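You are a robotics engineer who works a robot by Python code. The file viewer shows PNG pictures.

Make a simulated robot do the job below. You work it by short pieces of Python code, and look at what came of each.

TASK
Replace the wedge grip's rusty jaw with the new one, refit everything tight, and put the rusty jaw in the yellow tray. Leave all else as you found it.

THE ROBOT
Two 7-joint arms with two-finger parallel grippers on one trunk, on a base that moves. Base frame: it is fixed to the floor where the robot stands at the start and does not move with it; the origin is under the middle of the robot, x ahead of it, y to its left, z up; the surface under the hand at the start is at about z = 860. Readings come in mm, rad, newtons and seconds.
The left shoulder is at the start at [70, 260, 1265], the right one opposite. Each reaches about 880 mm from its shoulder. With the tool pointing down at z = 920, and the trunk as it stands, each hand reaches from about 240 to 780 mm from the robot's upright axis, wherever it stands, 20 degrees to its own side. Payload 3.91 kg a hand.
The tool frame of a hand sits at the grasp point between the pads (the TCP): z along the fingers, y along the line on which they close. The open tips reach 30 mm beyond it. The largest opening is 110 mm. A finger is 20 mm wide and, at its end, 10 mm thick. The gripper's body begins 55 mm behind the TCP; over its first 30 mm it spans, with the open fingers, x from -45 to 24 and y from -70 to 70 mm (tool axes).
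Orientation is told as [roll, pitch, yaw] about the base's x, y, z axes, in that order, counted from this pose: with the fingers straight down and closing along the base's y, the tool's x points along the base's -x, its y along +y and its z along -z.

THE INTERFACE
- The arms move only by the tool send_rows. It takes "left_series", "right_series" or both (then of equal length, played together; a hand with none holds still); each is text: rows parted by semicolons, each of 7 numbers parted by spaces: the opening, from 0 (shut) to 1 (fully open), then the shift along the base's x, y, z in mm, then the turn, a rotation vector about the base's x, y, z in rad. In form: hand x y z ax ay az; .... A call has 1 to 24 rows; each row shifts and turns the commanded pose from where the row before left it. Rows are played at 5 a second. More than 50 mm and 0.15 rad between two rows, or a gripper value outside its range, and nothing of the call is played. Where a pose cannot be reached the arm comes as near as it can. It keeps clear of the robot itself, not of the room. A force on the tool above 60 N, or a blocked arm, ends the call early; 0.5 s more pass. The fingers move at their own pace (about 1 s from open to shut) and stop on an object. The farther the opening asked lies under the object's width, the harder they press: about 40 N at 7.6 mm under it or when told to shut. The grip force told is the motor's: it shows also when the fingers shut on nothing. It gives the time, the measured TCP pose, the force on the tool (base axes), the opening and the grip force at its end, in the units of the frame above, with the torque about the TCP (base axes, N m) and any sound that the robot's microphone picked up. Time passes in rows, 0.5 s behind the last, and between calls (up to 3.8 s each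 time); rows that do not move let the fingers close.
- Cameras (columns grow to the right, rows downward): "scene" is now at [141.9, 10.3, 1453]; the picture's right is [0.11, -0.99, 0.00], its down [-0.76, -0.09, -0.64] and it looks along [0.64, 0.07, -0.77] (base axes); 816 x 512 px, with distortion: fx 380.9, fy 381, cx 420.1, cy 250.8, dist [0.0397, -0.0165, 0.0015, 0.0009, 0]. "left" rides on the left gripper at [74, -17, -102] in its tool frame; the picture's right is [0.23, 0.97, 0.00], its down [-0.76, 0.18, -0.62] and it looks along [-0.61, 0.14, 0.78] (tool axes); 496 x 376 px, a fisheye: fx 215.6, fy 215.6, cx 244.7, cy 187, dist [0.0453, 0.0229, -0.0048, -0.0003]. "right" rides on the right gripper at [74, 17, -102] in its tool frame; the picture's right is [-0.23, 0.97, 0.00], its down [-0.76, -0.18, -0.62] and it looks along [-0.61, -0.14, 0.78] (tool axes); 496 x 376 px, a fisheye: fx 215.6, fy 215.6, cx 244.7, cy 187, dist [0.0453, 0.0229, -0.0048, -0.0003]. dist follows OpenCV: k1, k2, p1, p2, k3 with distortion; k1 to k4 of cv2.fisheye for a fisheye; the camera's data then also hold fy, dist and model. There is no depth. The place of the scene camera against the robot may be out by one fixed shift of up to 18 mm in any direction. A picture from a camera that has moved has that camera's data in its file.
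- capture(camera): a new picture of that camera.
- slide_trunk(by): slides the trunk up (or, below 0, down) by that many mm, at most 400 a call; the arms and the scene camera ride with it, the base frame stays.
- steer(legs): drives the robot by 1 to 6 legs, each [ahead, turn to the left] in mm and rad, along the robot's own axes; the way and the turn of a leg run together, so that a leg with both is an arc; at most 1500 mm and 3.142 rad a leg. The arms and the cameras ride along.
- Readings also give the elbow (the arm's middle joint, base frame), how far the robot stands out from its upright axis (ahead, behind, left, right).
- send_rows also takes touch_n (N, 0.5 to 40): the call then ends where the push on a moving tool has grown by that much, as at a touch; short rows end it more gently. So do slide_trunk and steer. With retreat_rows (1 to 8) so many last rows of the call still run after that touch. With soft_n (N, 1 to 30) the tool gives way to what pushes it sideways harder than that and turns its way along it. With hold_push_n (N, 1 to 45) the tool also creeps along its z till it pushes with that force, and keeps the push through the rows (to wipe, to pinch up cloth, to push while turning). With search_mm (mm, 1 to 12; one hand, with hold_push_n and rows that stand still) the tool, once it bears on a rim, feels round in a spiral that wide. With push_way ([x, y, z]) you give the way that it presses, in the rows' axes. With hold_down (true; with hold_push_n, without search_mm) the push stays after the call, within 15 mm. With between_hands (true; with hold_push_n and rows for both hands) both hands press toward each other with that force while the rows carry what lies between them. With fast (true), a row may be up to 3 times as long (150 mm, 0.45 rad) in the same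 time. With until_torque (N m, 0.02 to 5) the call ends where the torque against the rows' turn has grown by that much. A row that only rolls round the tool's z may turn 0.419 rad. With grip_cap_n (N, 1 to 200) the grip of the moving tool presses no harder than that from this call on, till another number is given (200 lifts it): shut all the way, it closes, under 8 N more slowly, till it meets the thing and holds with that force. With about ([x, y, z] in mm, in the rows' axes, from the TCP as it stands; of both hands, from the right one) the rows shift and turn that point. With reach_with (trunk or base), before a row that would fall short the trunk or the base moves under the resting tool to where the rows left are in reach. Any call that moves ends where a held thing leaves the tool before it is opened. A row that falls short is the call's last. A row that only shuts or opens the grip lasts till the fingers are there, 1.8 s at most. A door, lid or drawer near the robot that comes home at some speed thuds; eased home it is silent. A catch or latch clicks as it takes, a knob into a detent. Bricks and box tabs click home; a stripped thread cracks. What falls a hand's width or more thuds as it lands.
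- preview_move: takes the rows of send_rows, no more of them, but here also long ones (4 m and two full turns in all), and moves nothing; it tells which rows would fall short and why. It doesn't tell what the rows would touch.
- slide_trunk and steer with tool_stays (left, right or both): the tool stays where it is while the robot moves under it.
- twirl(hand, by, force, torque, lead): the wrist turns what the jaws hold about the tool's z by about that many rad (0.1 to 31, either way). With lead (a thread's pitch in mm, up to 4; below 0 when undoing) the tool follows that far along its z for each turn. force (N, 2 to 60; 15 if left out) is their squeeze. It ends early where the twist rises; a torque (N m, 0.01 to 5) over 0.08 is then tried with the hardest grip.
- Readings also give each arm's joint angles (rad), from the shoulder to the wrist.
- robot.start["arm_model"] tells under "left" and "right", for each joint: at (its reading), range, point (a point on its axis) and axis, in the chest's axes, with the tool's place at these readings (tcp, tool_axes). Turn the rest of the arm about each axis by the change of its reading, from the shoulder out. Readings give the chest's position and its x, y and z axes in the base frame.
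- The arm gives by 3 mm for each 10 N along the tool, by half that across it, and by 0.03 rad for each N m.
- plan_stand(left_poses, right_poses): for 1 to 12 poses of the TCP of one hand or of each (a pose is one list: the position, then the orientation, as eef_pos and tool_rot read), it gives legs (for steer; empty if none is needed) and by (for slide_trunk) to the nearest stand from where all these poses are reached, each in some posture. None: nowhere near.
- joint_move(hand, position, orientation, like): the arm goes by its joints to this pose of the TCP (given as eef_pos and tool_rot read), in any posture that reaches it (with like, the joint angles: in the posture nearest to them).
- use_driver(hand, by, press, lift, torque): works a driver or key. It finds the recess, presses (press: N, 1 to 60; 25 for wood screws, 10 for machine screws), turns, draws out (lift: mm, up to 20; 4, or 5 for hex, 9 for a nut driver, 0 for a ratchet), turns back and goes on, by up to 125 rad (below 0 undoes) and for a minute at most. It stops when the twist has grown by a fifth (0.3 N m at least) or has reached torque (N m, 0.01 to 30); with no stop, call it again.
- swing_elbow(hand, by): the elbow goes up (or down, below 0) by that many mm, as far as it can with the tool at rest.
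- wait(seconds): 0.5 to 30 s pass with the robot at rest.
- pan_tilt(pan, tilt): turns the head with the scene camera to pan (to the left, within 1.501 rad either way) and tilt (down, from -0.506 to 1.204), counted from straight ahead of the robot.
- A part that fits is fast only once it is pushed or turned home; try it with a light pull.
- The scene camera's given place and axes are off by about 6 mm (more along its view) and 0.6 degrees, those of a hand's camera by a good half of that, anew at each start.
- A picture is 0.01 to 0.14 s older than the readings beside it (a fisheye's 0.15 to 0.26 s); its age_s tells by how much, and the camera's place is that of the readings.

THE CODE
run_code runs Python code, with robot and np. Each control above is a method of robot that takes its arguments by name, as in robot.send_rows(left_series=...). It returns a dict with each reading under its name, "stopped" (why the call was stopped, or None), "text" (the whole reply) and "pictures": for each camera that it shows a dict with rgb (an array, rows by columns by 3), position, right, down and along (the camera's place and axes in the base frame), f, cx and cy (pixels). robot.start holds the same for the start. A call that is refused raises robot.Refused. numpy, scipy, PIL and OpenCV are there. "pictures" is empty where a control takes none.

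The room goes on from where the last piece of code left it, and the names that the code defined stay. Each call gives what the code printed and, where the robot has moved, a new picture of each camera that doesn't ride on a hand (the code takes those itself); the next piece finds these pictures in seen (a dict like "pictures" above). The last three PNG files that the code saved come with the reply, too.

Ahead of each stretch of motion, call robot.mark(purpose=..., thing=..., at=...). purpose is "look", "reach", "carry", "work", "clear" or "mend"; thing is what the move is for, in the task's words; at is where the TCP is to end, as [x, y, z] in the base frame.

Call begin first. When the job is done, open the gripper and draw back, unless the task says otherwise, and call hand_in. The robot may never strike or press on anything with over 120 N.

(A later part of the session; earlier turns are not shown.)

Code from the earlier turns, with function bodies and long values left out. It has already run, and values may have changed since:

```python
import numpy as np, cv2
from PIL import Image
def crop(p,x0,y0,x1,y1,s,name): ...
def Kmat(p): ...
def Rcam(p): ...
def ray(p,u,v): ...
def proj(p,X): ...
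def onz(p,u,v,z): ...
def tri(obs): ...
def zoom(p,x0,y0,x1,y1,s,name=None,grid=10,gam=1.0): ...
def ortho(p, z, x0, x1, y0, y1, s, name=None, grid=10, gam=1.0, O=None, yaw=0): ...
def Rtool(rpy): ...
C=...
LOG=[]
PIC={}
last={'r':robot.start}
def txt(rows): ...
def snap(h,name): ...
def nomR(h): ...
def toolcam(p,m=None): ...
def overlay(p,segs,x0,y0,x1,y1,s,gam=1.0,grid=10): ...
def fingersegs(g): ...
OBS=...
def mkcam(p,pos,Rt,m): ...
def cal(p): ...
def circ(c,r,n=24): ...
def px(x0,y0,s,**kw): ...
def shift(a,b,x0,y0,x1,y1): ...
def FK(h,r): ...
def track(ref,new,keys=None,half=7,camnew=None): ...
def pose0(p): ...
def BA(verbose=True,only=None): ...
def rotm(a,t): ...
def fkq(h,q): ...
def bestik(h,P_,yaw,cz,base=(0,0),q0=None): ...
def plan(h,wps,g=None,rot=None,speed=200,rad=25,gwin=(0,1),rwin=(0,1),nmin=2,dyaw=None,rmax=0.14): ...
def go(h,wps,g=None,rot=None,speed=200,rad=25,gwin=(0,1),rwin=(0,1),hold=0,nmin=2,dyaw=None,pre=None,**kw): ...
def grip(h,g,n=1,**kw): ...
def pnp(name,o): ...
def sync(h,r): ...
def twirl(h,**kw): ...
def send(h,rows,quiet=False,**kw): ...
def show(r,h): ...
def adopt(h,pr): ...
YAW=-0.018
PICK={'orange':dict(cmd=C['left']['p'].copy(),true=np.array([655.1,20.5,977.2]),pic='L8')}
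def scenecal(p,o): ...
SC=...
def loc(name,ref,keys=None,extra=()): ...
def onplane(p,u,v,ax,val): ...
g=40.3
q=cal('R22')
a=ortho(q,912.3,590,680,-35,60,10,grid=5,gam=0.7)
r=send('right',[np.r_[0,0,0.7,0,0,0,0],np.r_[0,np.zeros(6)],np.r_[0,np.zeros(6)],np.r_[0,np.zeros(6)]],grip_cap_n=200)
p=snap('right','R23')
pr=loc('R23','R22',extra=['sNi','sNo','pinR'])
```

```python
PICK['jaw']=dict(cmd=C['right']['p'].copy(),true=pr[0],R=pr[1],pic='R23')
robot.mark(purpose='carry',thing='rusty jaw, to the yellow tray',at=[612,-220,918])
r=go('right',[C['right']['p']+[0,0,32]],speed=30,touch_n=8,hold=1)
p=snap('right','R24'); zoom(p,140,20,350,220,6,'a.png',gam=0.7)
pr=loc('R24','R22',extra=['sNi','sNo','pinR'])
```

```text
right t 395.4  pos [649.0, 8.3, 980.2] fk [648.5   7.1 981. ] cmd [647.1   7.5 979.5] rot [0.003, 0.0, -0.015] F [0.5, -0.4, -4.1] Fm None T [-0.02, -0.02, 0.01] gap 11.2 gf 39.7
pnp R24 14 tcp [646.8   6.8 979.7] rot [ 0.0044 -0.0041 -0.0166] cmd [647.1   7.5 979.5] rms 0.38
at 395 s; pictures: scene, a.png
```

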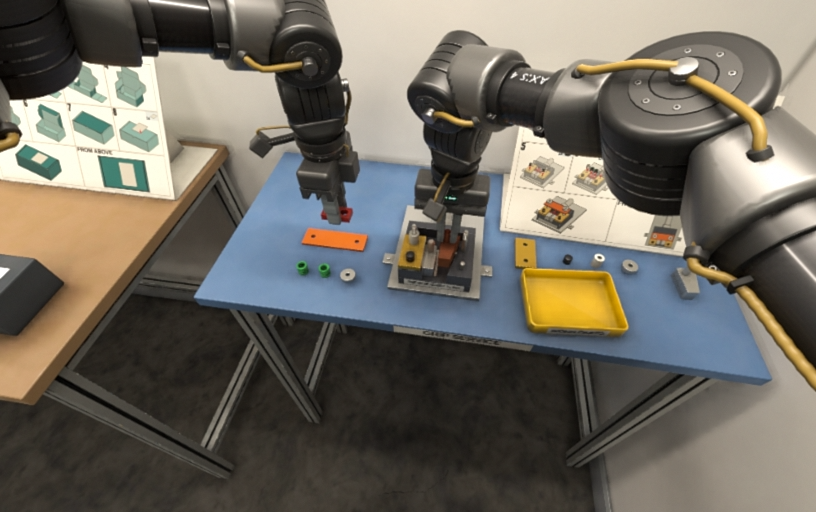

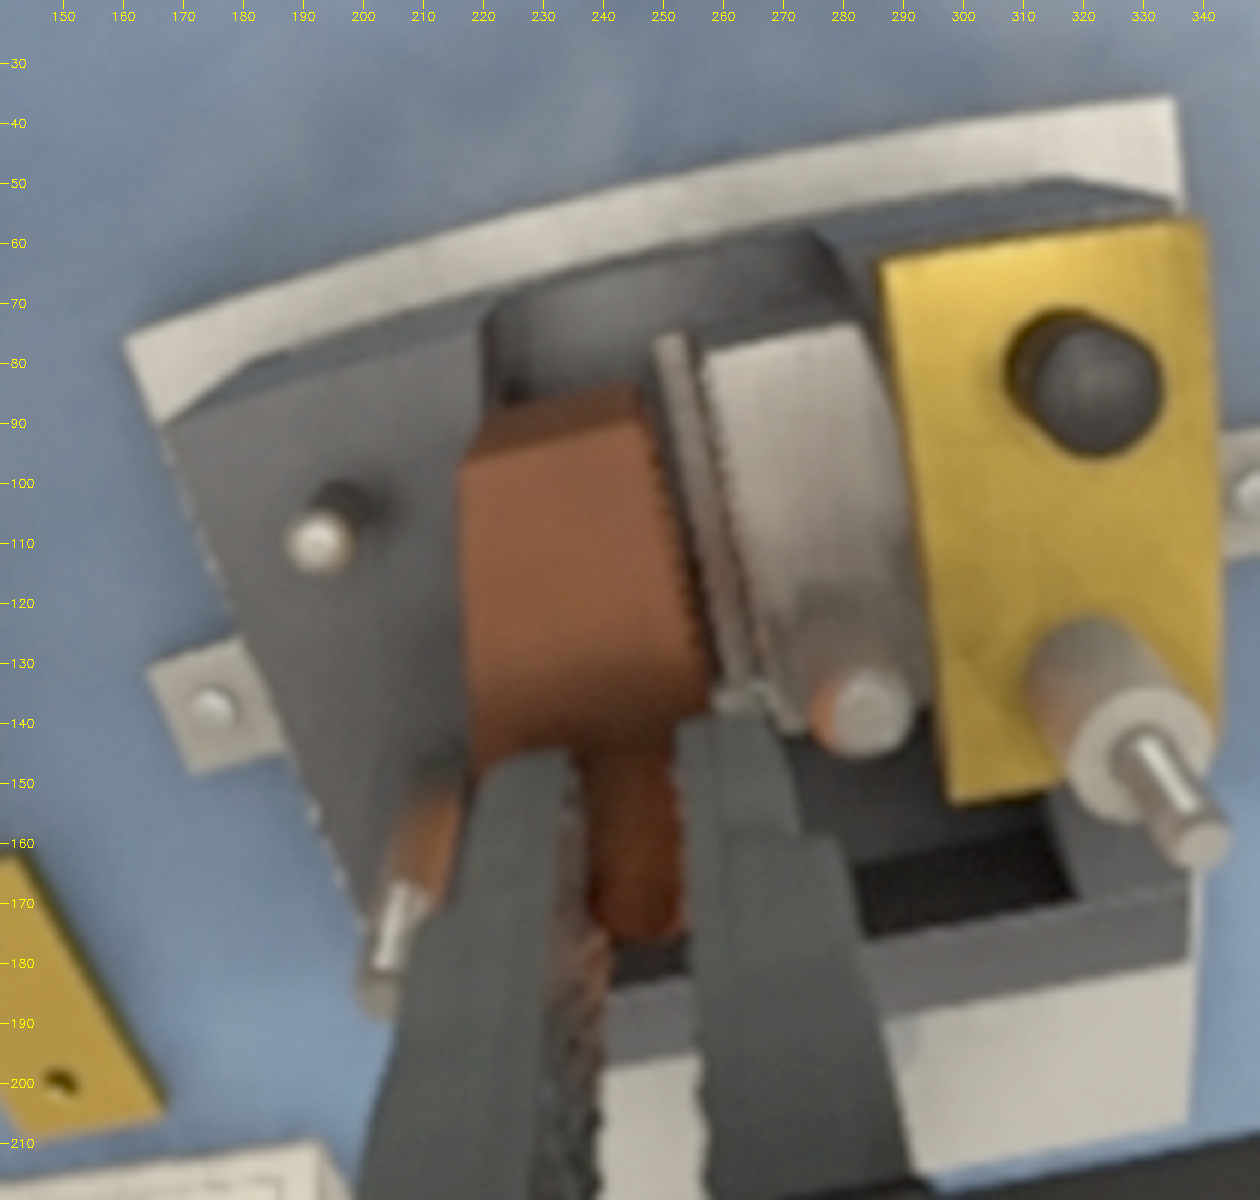

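```python
r=go('right',[[647,7,1048],[612,-220,1035],[612,-220,932]],rad=[18,55],speed=190)
r=go('right',[[612,-220,910]],speed=25,touch_n=3.5)
p=snap('right','R25'); zoom(p,0,0,496,260,3,'a.png',gam=0.8,grid=20)
zoom(PIC['R7'],60,100,170,225,8,'b.png',gam=0.8)
zoom(PIC['R8'],0,30,220,230,5,'c.png',gam=0.8)
```

```text
right t 398.8  pos [611.2, -219.3, 933.4] fk [ 613. -221.  934.] cmd [ 612. -220.  932.] rot [0.003, 0.0, -0.015] F [0.9, 0.6, -3.7] Fm None T [-0.02, -0.05, -0.02] gap 11.2 gf 39.3
right t 400.4 STOP stopped in row 5 (right hand): the force on the tool changed by as much as was asked; the  pos [612.2, -221.6, 924.1] fk [ 612.8 -222.5  925.1] cmd [ 612.  -220.   924.6] rot [0.003, 0.0, -0.015] F [0.7, 0.3, -2.7] Fm None T [0.0, 0.0, 0.0] gap 11.2 gf 40.0
at 400 s; pictures: scene, a.png, b.png, c.png
```

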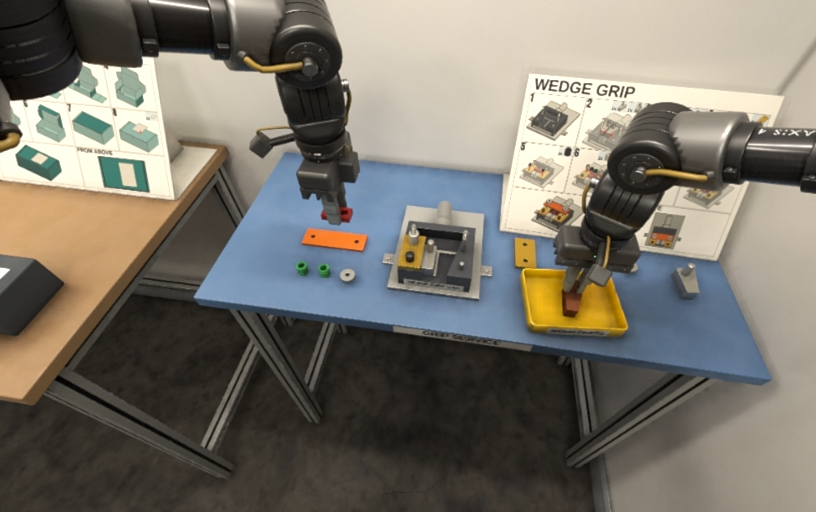

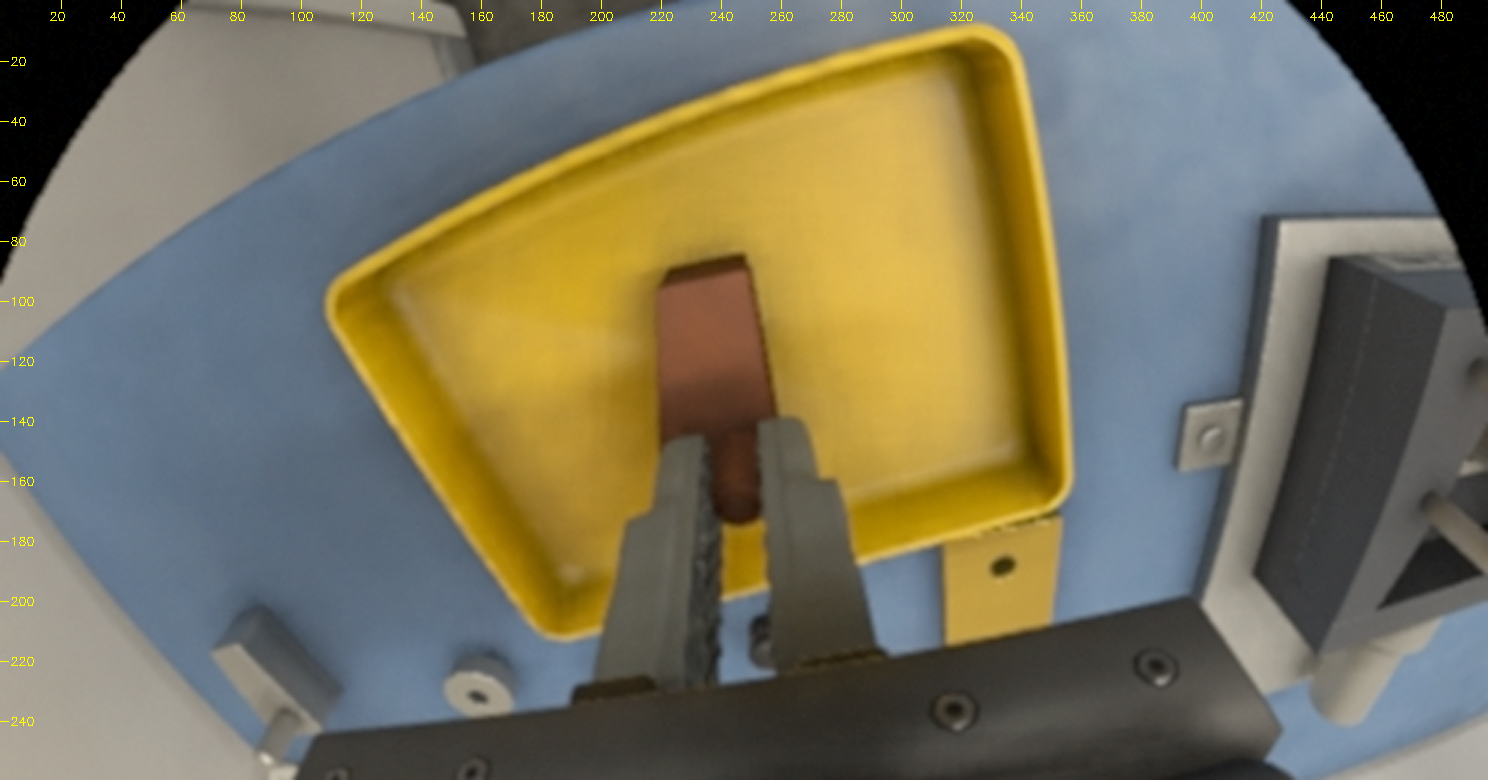

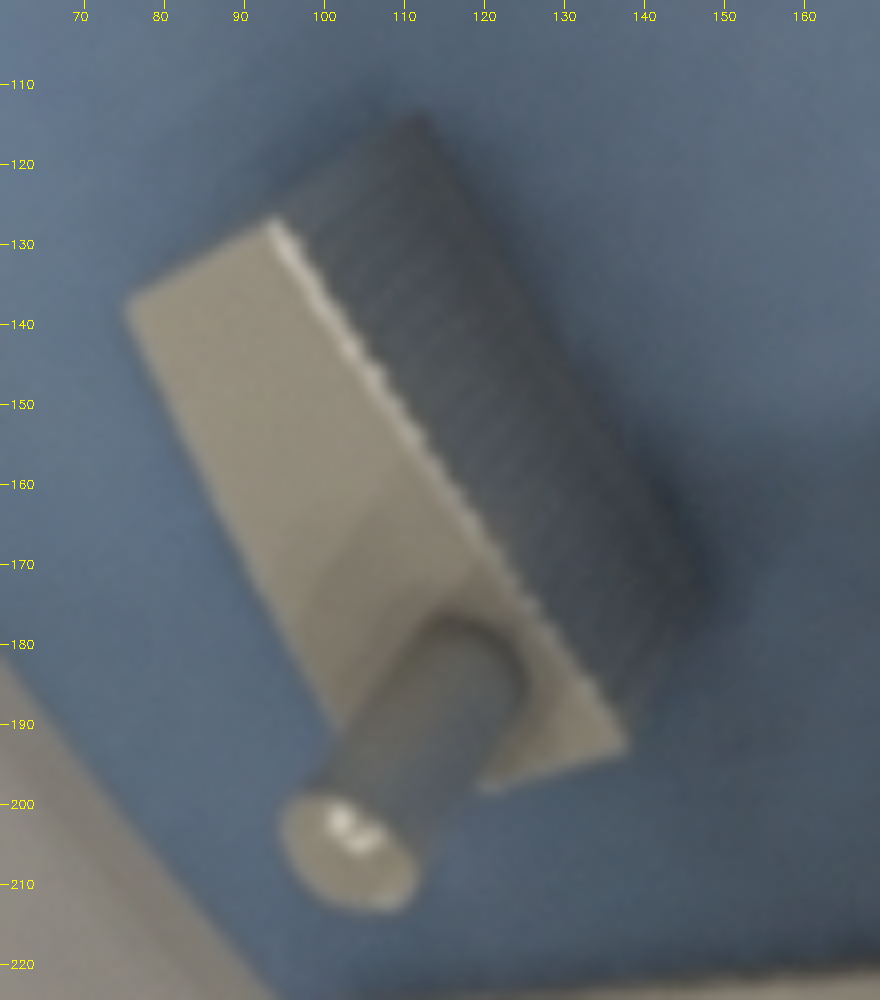

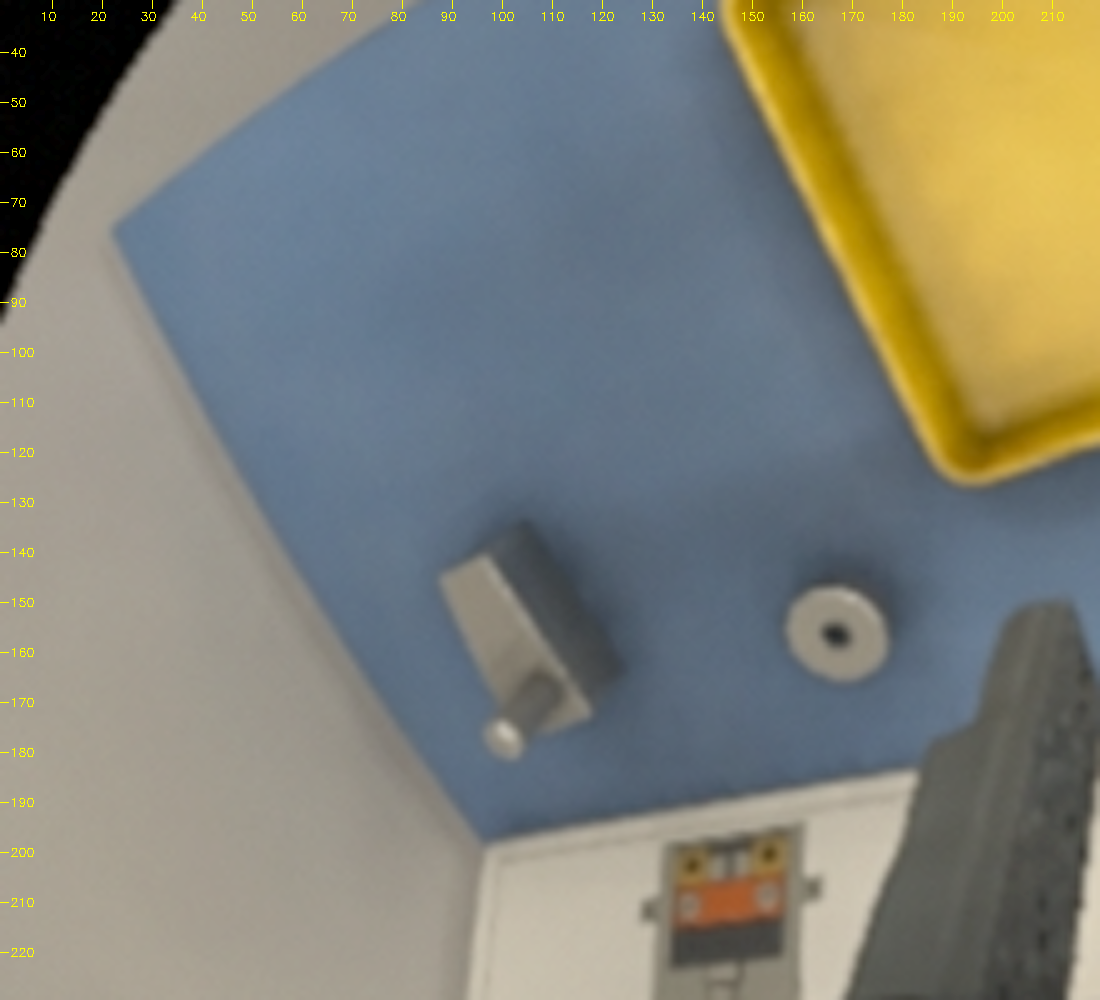

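```python
o7=px(60,100,8,Ni=(273,220),No=(124,304),Fi=(627,748),peg=(349,853),bNi=(418,116))
o8=px(0,30,5,Ni=(487,556),No=(440,577),Fi=(593,714),peg=(504,738),bNi=(526,519))
o25=px(0,0,3,Ni=(240,642),No=(213,655),Fi=(321,730),bNi=(259,604))
J={}
for k in o7:
    ob=[(cal('R7'),*o7[k]),(cal('R8'),*o8[k])]+([(cal('R25'),*o25[k])] if k in o25 else [])
    J[k],e=tri(ob); print(k,np.round(J[k],1),e)
for z in (887,889):
    A={k:onz(cal('R7'),*o7[k],z) for k in ['Ni','No','Fi']}; print(z,{k:np.round(v,1) for k,v in A.items()},np.arctan2(*(A['Fi']-A['Ni'])[1::-1]))
print(np.arctan2(*(J['Fi']-J['Ni'])[1::-1]))
r=last['r']; print(r['right_joint angles'],r['right_elbow'],r['stands out'])
for T in ([686,-438,925],[686,-438,975],[686,-438,1000]): print(T,*bestik('right',T,-0.08,1267,(39.5,0)))
# wall from the bench's right edge
for uv in [(22.3,75.8),(96,197.7),(15,76),(88,199)]: print(uv,np.round(onz(cal('R8'),*uv,860)))
zoom(PIC['R25'],195,70,275,190,7,'a.png',gam=0.7)
```

```text
Ni [ 642.1 -430.2  878.4] [array([0. , 0.1]), array([-0.1, -0.1]), array([0.1, 0. ])]
No [ 642.  -445.2  883. ] [array([-0.4, -0.5]), array([0.2, 0.3]), array([-0. , -0.1])]
Fi [ 694.8 -424.1  881.9] [array([-1.3, -1.2]), array([-0.3, -0. ]), array([1. , 0.6])]
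peg [ 681.  -429.2  909.9] [array([-0.5,  0.1]), array([ 0.3, -0. ])]
bNi [ 640.8 -429.   858.5] [array([-2.2, -0.8]), array([-0.3, -0.2]), array([1.7, 0.5])]
887 {'Ni': array([ 640.5, -422.4,  887. ]), 'No': array([ 641.7, -440.7,  887. ]), 'Fi': array([ 692.6, -419.2,  887. ])} 0.06158740201326913
889 {'Ni': array([ 640.2, -420.6,  889. ]), 'No': array([ 641.3, -438.5,  889. ]), 'Fi': array([ 691.2, -417.4,  889. ])} 0.0615874020132697
0.11688627946101543
[1.667, 0.407, -2.049, 1.489, -1.136, 0.124, 2.676] [467.6, -384.7, 1285.5] [652.0, 284.0, 435.0, 466.0]
[686, -438, 925] 0.35 [ 1.61  0.5  -2.22  0.81 -1.12  0.45  2.05] [ 453. -421. 1264.]
[686, -438, 975] 0.31 [ 1.73  0.52 -2.26  0.89 -1.16  0.48  2.07] [ 448. -428. 1301.]
[686, -438, 1000] 0.28 [ 1.78  0.52 -2.28  0.91 -1.18  0.51  2.07] [ 446. -428. 1319.]
(22.3, 75.8) [ 508. -521.  860.]
(96, 197.7) [ 741. -524.  860.]
(15, 76) [ 501. -537.  860.]
(88, 199) [ 739. -546.  860.]
at 400 s; pictures: a.png
```

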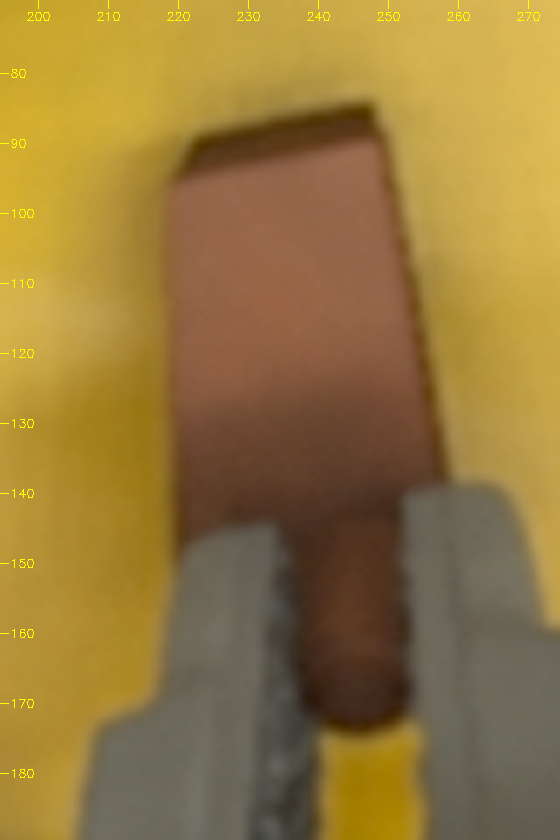

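```python
r=go('right',[[612,-220,914]],speed=12,touch_n=7)
p=snap('right','R26'); zoom(p,195,70,275,190,6,'a.png',gam=0.7)
for h_,c_,r_ in LOG:
    if abs(r_[h_+'_tool_rot'][2])>2.5: print(h_,r_[h_+'_eef_pos'],r_[h_+'_tool_rot'],r_['stands out'],r_['robot x, y, heading'],r_['chest position'])
zoom(PIC['S2'],560,330,700,512,6,'b.png',gam=0.6)
zoom(PIC['R25'],40,0,200,60,8,'c.png',gam=0.7)
```

```text
right t 401.7 STOP stopped in row 4 (right hand): the force on the tool changed by as much as was asked; the  pos [613.0, -220.8, 924.3] fk [ 613.1 -220.7  924.3] cmd [ 612.  -220.   924.3] rot [0.003, 0.002, -0.017] F [0.4, 0.2, -1.9] Fm None T [0.02, 0.01, -0.03] gap 11.2 gf 39.8
right [653.0, -25.2, 986.6] [-0.001, 0.005, 3.052] [752.0, 284.0, 481.0, 331.0] [3.7, 2.2, -0.0] [1.4, -0.4, 1268.3]
left [654.1, 67.1, 985.6] [-0.001, 0.002, -2.901] [709.0, 284.0, 326.0, 448.0] [36.7, 2.9, 0.001] [38.9, -0.5, 1266.9]
at 402 s; pictures: scene, a.png, b.png, c.png
```

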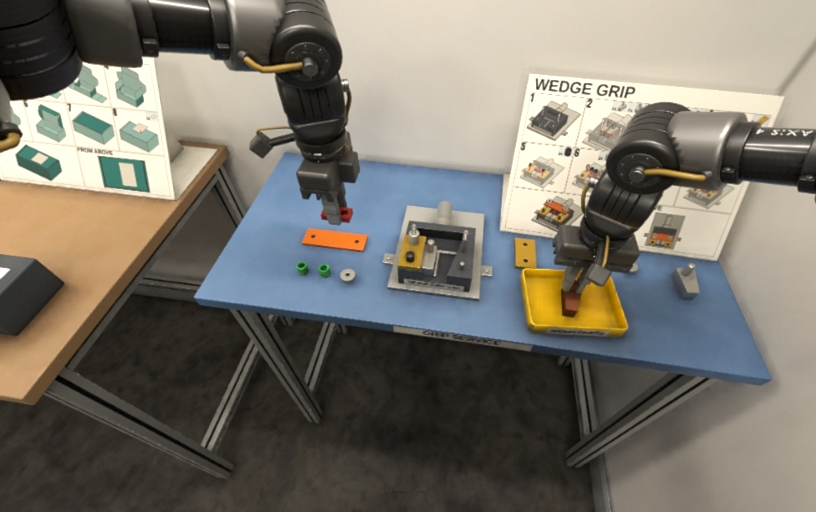

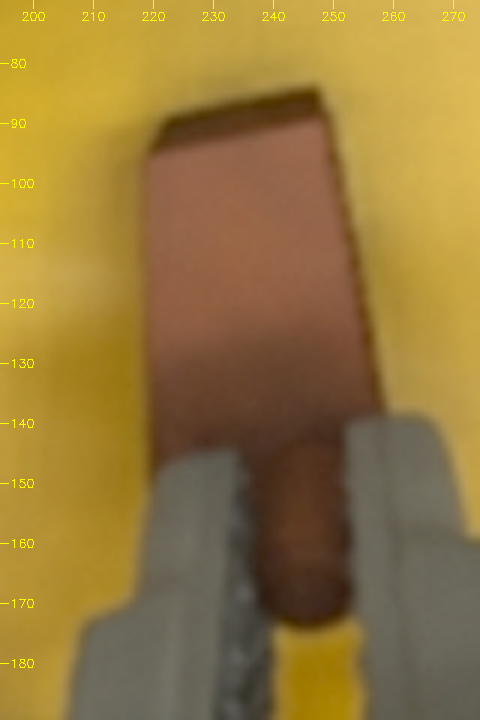

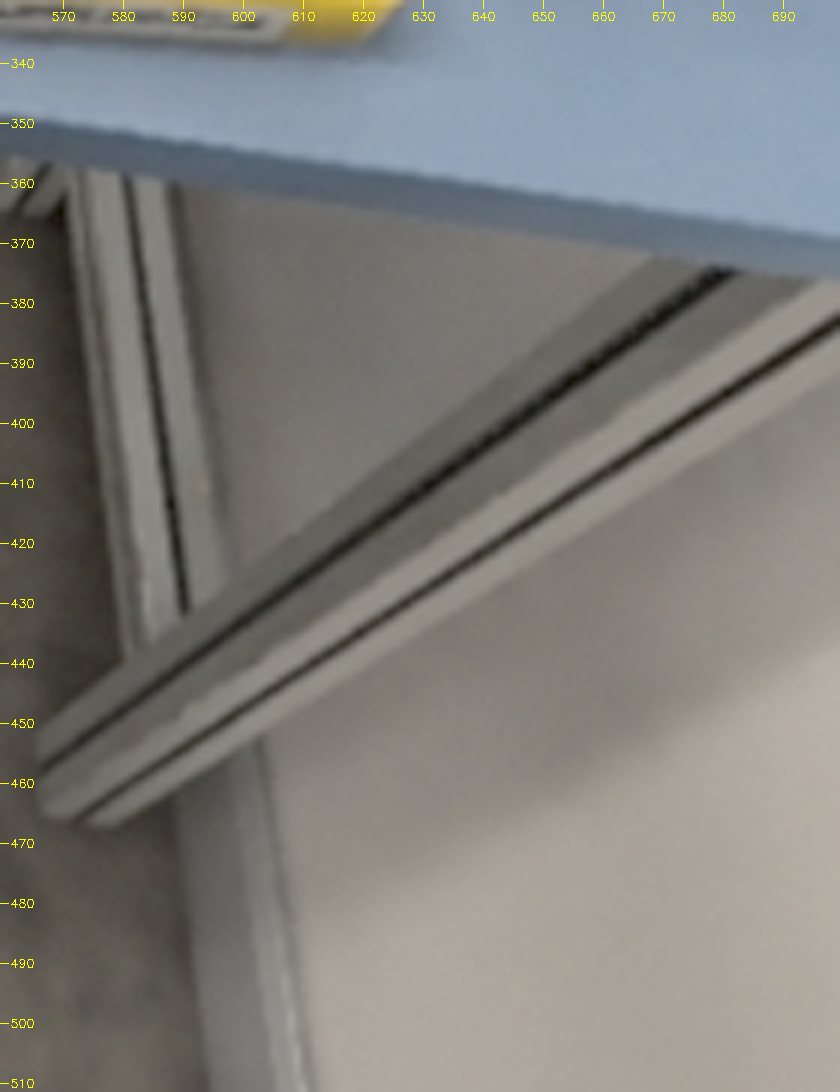

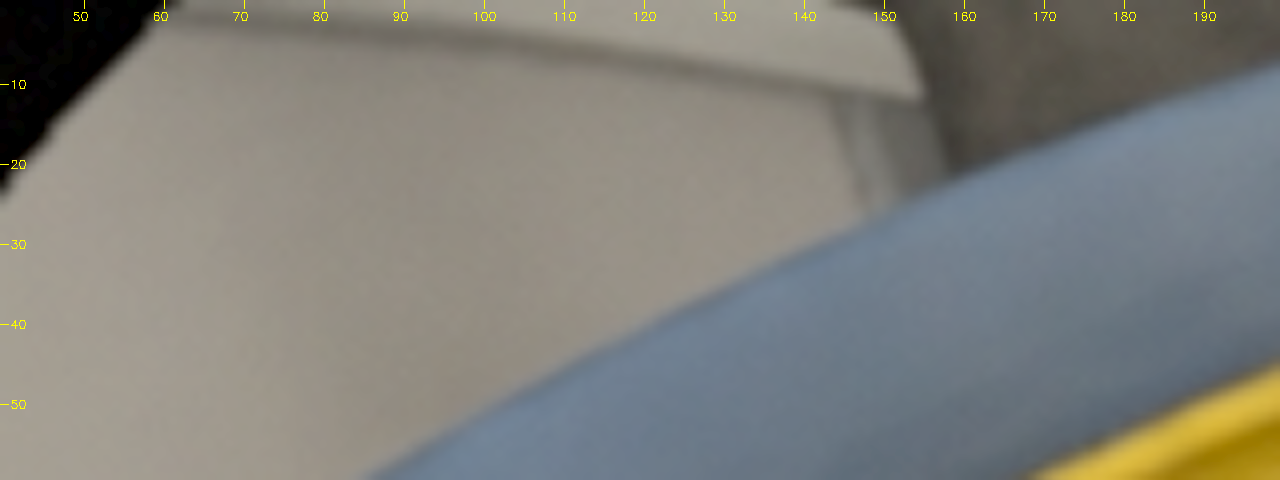

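```python
for uv in [(588.3,470),(594.5,510),(598.5,465),(607,510),(604.5,460),(611,510)]: print(uv,np.round(onz(SC,*uv,0)),np.round(onz(SC,*uv,100)))
for n,uvs in (('R25',[(157.5,20),(155.5,13),(148,13),(143,13)]),('R1',[(153,45),(146,25),(139,25),(135,25)])):
    for uv in uvs: print(n,uv,np.round(onz(cal(n),*uv,0)),np.round(onz(cal(n),*uv,100)))
print('bench corners',np.round(onz(SC,771,378,860)),np.round(onz(SC,717,263,860)),np.round(onz(SC,196,300,860)),np.round(onz(SC,286,153,860)))
zoom(PIC['S2'],690,0,816,290,4,'a.png',gam=1.5)
d=np.array([665,-433,975])-C['right']['p']
for dy in (1.66,1.66+np.pi):
    print(dy,robot.preview_move(right_series=f"0.6 0 0 60 0 0 0; 0.6 {d[0]} {d[1]} {d[2]-60} 0 0 {dy/2}; 0.6 0 0 0 0 0 {dy/2}; 0.6 0 0 -72 0 0 0; 0.6 0 0 130 0 0 0; 0.6 -33 445 0 0 0 -0.1; 0.6 0 0 -100 0 0 0")['text'])
```

```text
(588.3, 470) [ 531. -537.    0.] [ 508. -500.  100.]
(594.5, 510) [ 421. -538.    0.] [ 406. -501.  100.]
(598.5, 465) [ 551. -573.    0.] [ 527. -534.  100.]
(607, 510) [ 427. -577.    0.] [ 411. -537.  100.]
(604.5, 460) [ 569. -596.    0.] [ 543. -555.  100.]
(611, 510) [ 428. -590.    0.] [ 412. -549.  100.]
R25 (157.5, 20) [ 338. -542.    0.] [ 358. -509.  100.]
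R25 (155.5, 13) [ 305. -540.    0.] [ 328. -507.  100.]
R25 (148, 13) [ 291. -572.    0.] [ 315. -536.  100.]
R25 (143, 13) [ 281. -594.    0.] [ 306. -556.  100.]
R1 (153, 45) [ 423. -538.    0.] [ 433. -498.  100.]
R1 (146, 25) [ 312. -537.    0.] [ 332. -497.  100.]
R1 (139, 25) [ 297. -573.    0.] [ 318. -530.  100.]
R1 (135, 25) [ 288. -593.    0.] [ 310. -549.  100.]
bench corners [ 505. -523.  860.] [ 736. -523.  860.] [519. 444. 860.] [962. 437. 860.]
1.66 every row is in reach
4.801592653589793 every row is in reach
at 402 s; pictures: scene, a.png
```

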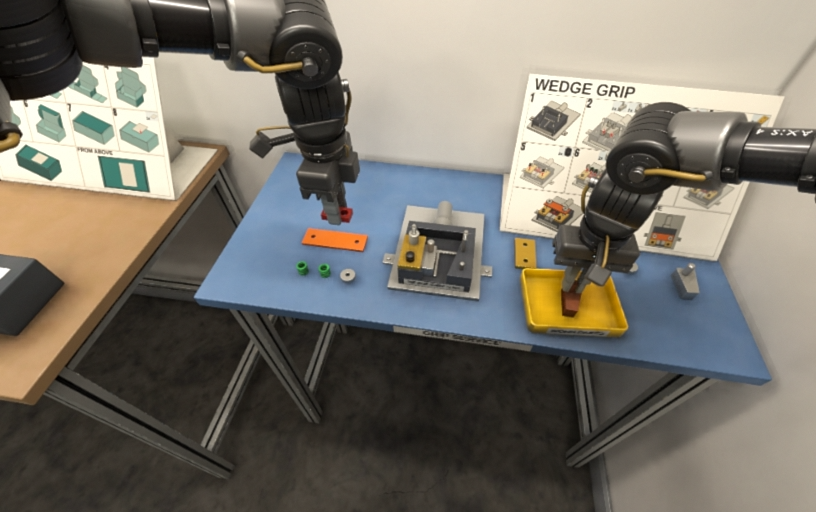

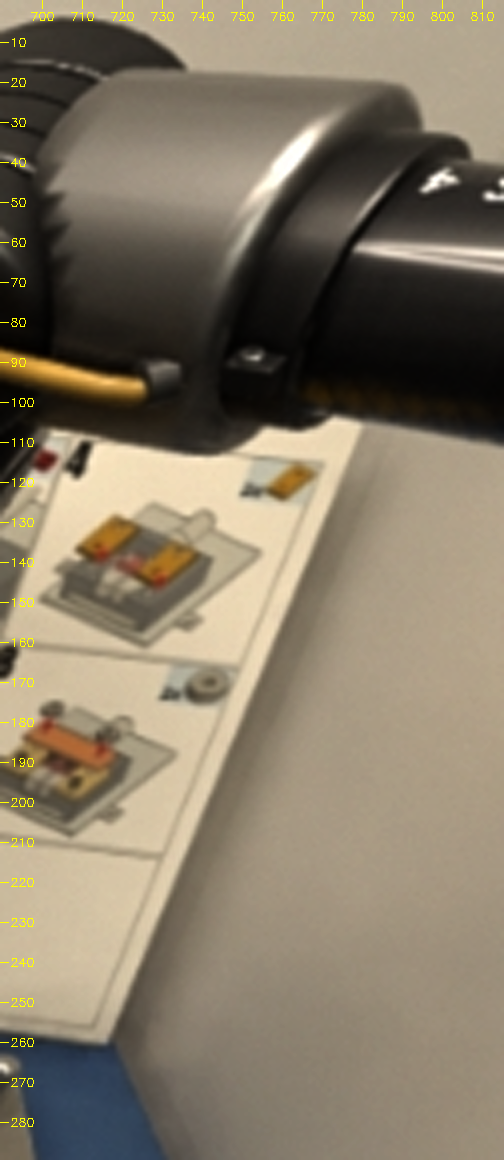

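```python
robot.mark(purpose='clear',thing='rusty jaw',at=[612,-220,975])
grip('right',22,quiet=True)
robot.mark(purpose='reach',thing='new jaw',at=[668,-433,903])
r=go('right',[[612,-220,990],[668,-424,985],[668,-426,958]],g=68,rot=[0,0,np.pi/2+0.06],rad=[35,25],gwin=(0.25,0.8),rwin=(0.15,0.9),hold=2)
print(r['right_joint angles'],r['right_elbow'],r['stands out'])
p=snap('right','R27'); zoom(p,0,0,496,260,3,'a.png',gam=0.8,grid=20); zoom(p,190,90,310,190,9,'b.png',gam=0.8)
```

```text
right t 408.1  pos [669.5, -427.0, 957.2] fk [ 668.1 -426.   958.1] cmd [ 668. -426.  958.] rot [0.005, -0.003, 1.629] F [-0.7, 0.0, 0.1] Fm None T [-0.02, 0.03, -0.02] gap 68.2 gf 0.0
right t 408.3  pos [669.4, -426.9, 957.3] fk [ 668.4 -425.3  958.5] cmd [ 668. -426.  958.] rot [0.005, -0.003, 1.629] F [0.5, -0.2, 0.1] Fm [-0.09, 0.22, -0.15] T [0.0, -0.01, -0.01] gap 68.2 gf 0.0
[1.728, 0.574, -2.227, 1.04, -1.131, 0.4, 0.45] [439.4, -444.8, 1298.1] [687.0, 284.0, 436.0, 528.0]
at 408 s; pictures: scene, a.png, b.png
```

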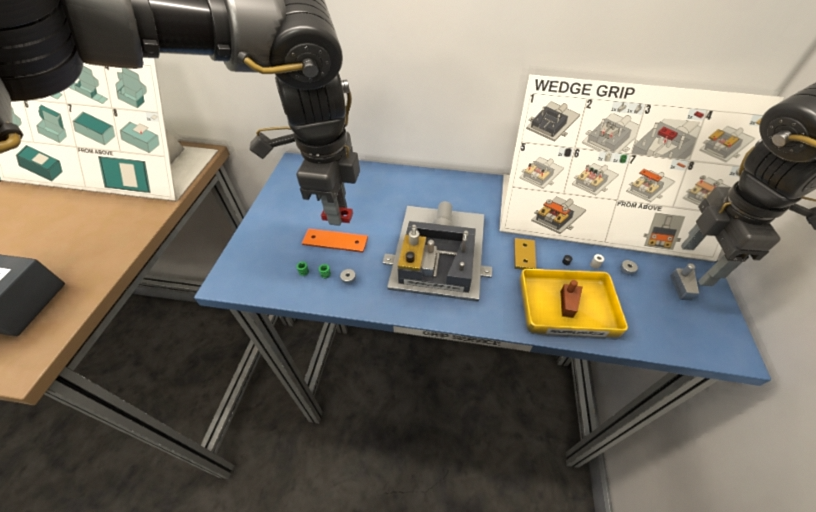

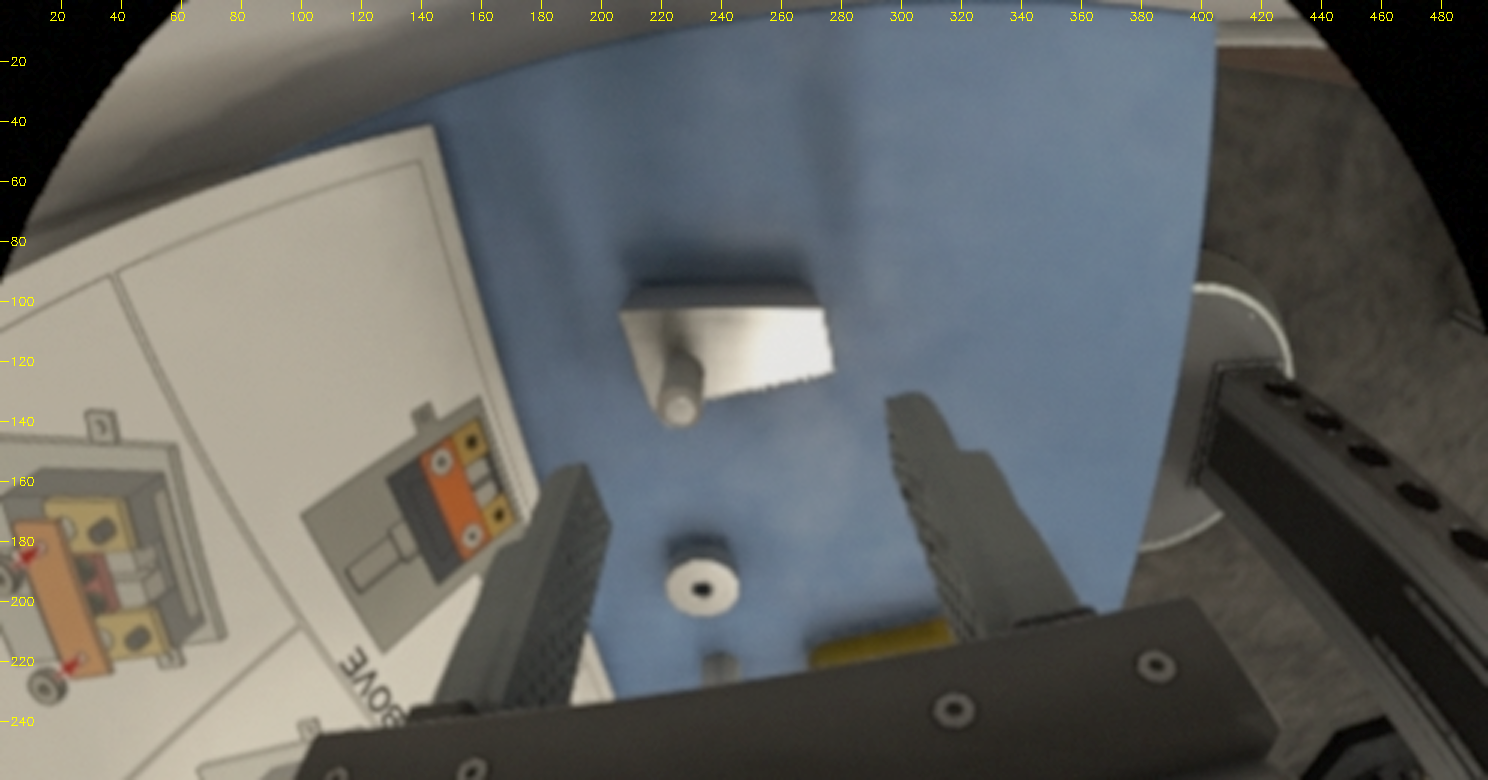

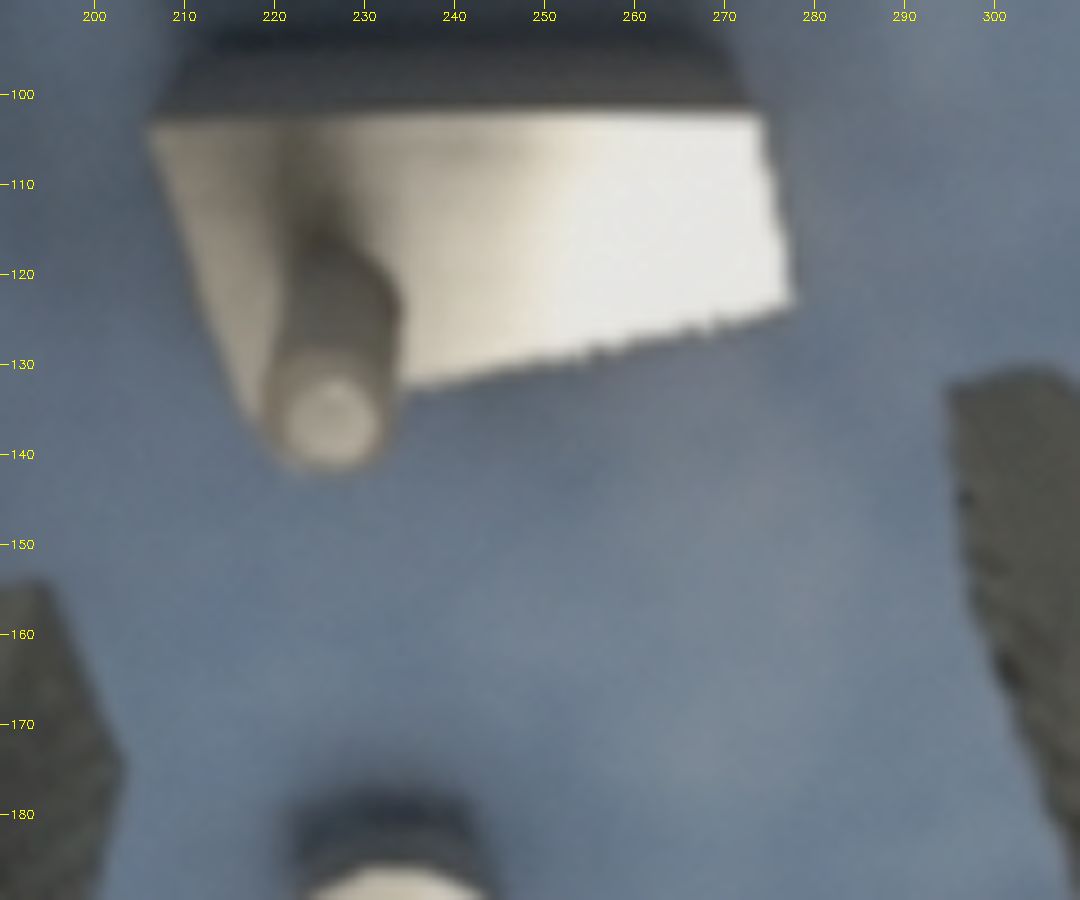

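```python
o27=px(190,90,9,Fo=(146,127),No=(763,113),Ni=(795,303),peg=(334,424),In=(430,391)); q=cal('R27')
for k in ['No','Ni','peg']:
    X,e=tri([(cal('R7'),*o7[k]),(cal('R8'),*o8[k]),(q,*o27[k])]); print(k,np.round(X,1),e)
for z in (882,884):
    A={k:onz(q,*o27[k],z) for k in ['Fo','No','Ni','In']}; A['peg']=onz(q,*o27['peg'],z+24)
    print(z,{k:np.round(v,1) for k,v in A.items()},'inner',np.arctan2(*(A['In']-A['Ni'])[1::-1]),'outer',np.arctan2(*(A['Fo']-A['No'])[1::-1]),np.linalg.norm(A['Fo']-A['No']),np.linalg.norm(A['Ni']-A['No']))
print('rusty outer',np.arctan2(-15.1+1.2,659.3-604.1)-YAW,np.hypot(-15.1+1.2,659.3-604.1))
a=ortho(q,883,630,710,-475,-405,10,grid=5,gam=0.8); Image.fromarray(a).save('a.png')
```

```text
No [ 641.9 -446.2  882. ] [array([-0.5, -0.8]), array([0.1, 0.1]), array([-0.5,  0.2])]
Ni [ 641.1 -426.9  882.1] [array([-0.2, -0.4]), array([-0.2, -0.2]), array([-0.6,  0.2])]
peg [ 682.7 -432.8  906.8] [array([-0.7, -0.6]), array([0.2, 0.2]), array([-0.2,  0.2])]
882 {'Fo': array([ 697.3, -455.1,  882. ]), 'No': array([ 641.5, -446.3,  882. ]), 'Ni': array([ 640.5, -427. ,  882. ]), 'In': array([ 676.8, -423.6,  882. ]), 'peg': array([ 682.7, -432.5,  906. ])} inner 0.09246223782739107 outer -0.15638284362305874 56.57506617771016 19.318141283624715
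884 {'Fo': array([ 696.9, -455.6,  884. ]), 'No': array([ 641.6, -446.9,  884. ]), 'Ni': array([ 640.7, -427.8,  884. ]), 'In': array([ 676.6, -424.5,  884. ]), 'peg': array([ 682.4, -433.4,  908. ])} inner 0.09246223782739202 outer -0.1563828436230579 55.929622687763654 19.09774793065508
rusty outer -0.2286829648427316 56.923193866823674
at 408 s; pictures: a.png
```

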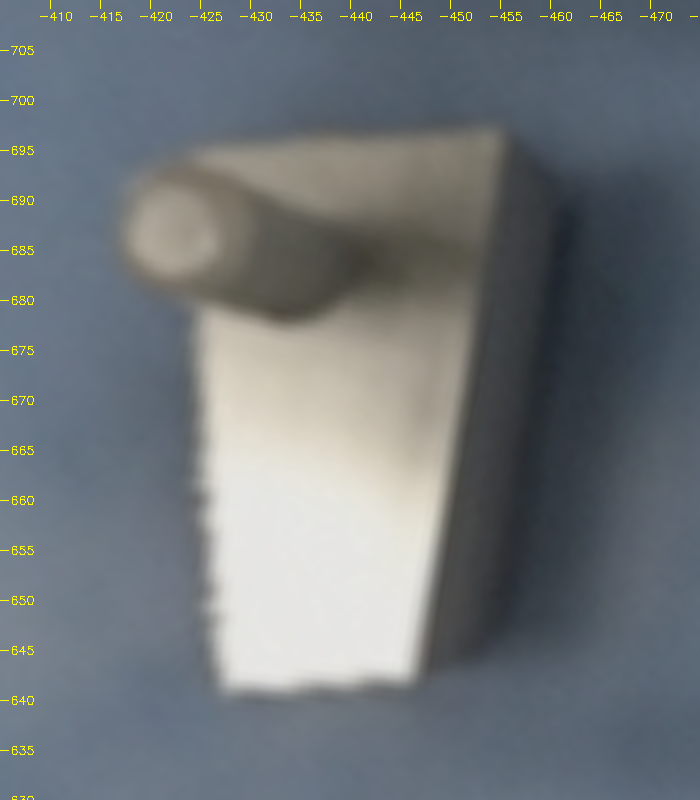

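```python
C['right']['p']=pose0(PIC['R27'])[0]
r=go('right',[[668,-429,935],[668,-429,901]],g=63,rot=[0,0,np.pi/2+0.065],speed=80,rad=8)
print(r['stands out'])
r=grip('right',0,n=3,grip_cap_n=200)
p=snap('right','R28'); zoom(p,180,90,320,210,8,'a.png',gam=0.8)
```

```text
right t 410.5  pos [668.8, -429.3, 900.1] fk [ 667.3 -428.9  902.9] cmd [ 668. -429.  901.] rot [0.001, -0.002, 1.639] F [-0.6, 0.2, 0.3] Fm None T [-0.03, 0.0, 0.03] gap 63.1 gf 0.0
[686.0, 284.0, 436.0, 531.0]
right t 412.1  pos [669.0, -429.3, 900.0] fk [ 666.8 -429.8  902.2] cmd [ 668. -429.  901.] rot [0.001, 0.0, 1.639] F [-0.9, 0.1, 2.1] Fm [-0.35, 0.06, 0.46] T [-0.02, 0.05, -0.01] gap 54.5 gf 39.8
at 412 s; pictures: scene, a.png
```

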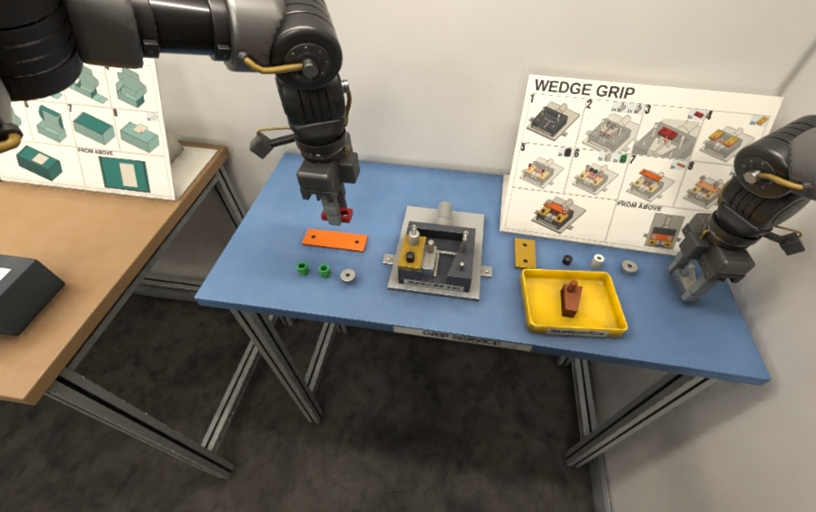

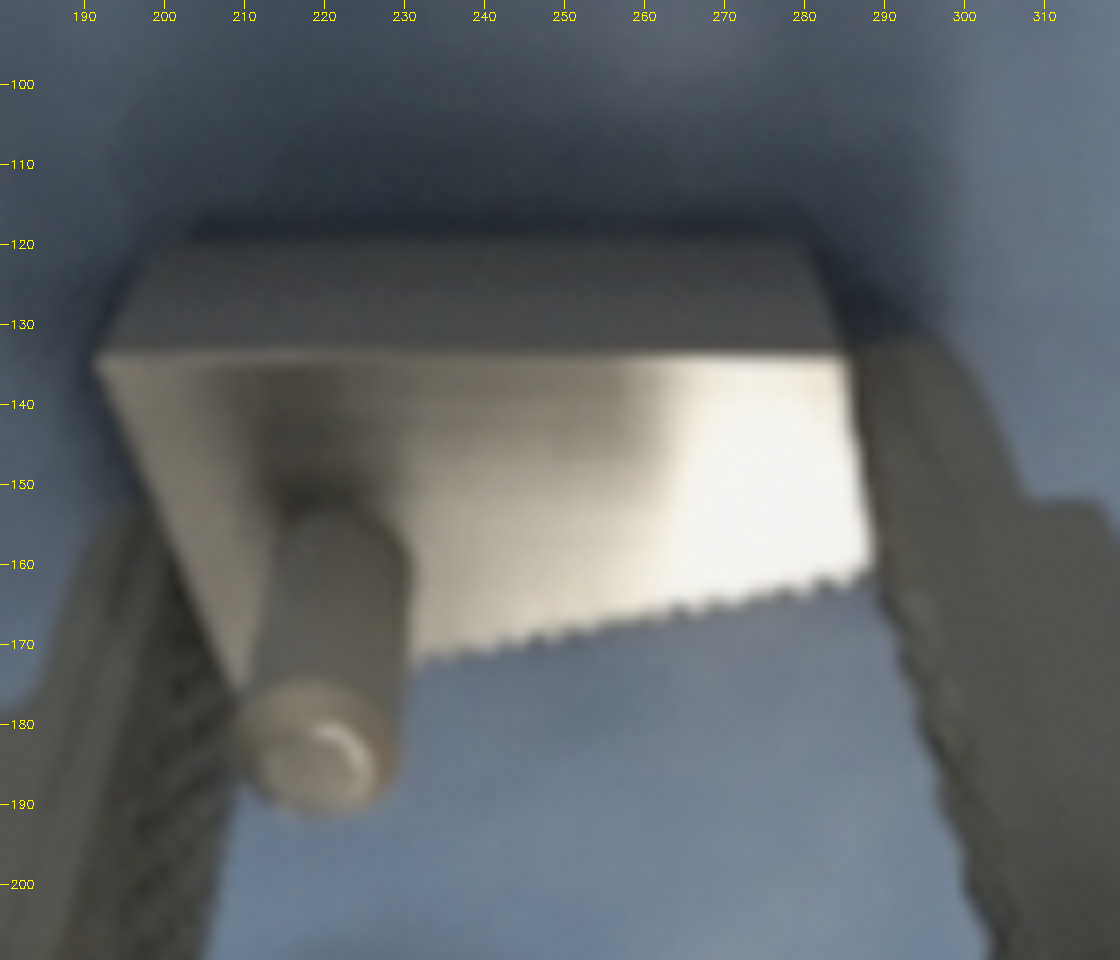

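```python
robot.mark(purpose='carry',thing='new jaw, into the pocket of the wedge grip',at=[632,12,931])
r=go('right',[[668,-427,990],[632,-60,1032],[632,12,1032],[632,12,964]],rot=[0,0,np.pi/2+YAW],rad=[45,30,22],speed=190,hold=2)
print(r['right_joint angles'])
p=snap('right','R29'); zoom(p,130,50,350,220,6,'a.png',gam=0.8)
pr=loc('R29','R22',extra=['sNi','sNo','pinR','pegL'])
```

```text
right t 417.4  pos [631.5, 12.4, 962.1] fk [631.   13.2 963.4] cmd [632.  12. 964.] rot [-0.001, 0.002, 1.553] F [0.6, 0.0, -2.6] Fm None T [0.04, -0.02, 0.0] gap 54.5 gf 40.1
right t 417.7  pos [631.6, 12.1, 962.2] fk [630.7  13.  963.3] cmd [632.  12. 964.] rot [0.001, 0.002, 1.553] F [0.3, -0.1, -3.1] Fm [-0.57, -0.17, -2.53] T [0.06, 0.02, -0.01] gap 54.5 gf 39.9
[1.691, -0.194, -2.073, 0.995, -1.18, 0.379, 1.251]
pnp R29 4 tcp [631.3  11.4 962.2] rot [2.0000e-04 1.3000e-03 1.5543e+00] cmd [632.  12. 964.] rms 1.41
at 418 s; pictures: scene, a.png
```

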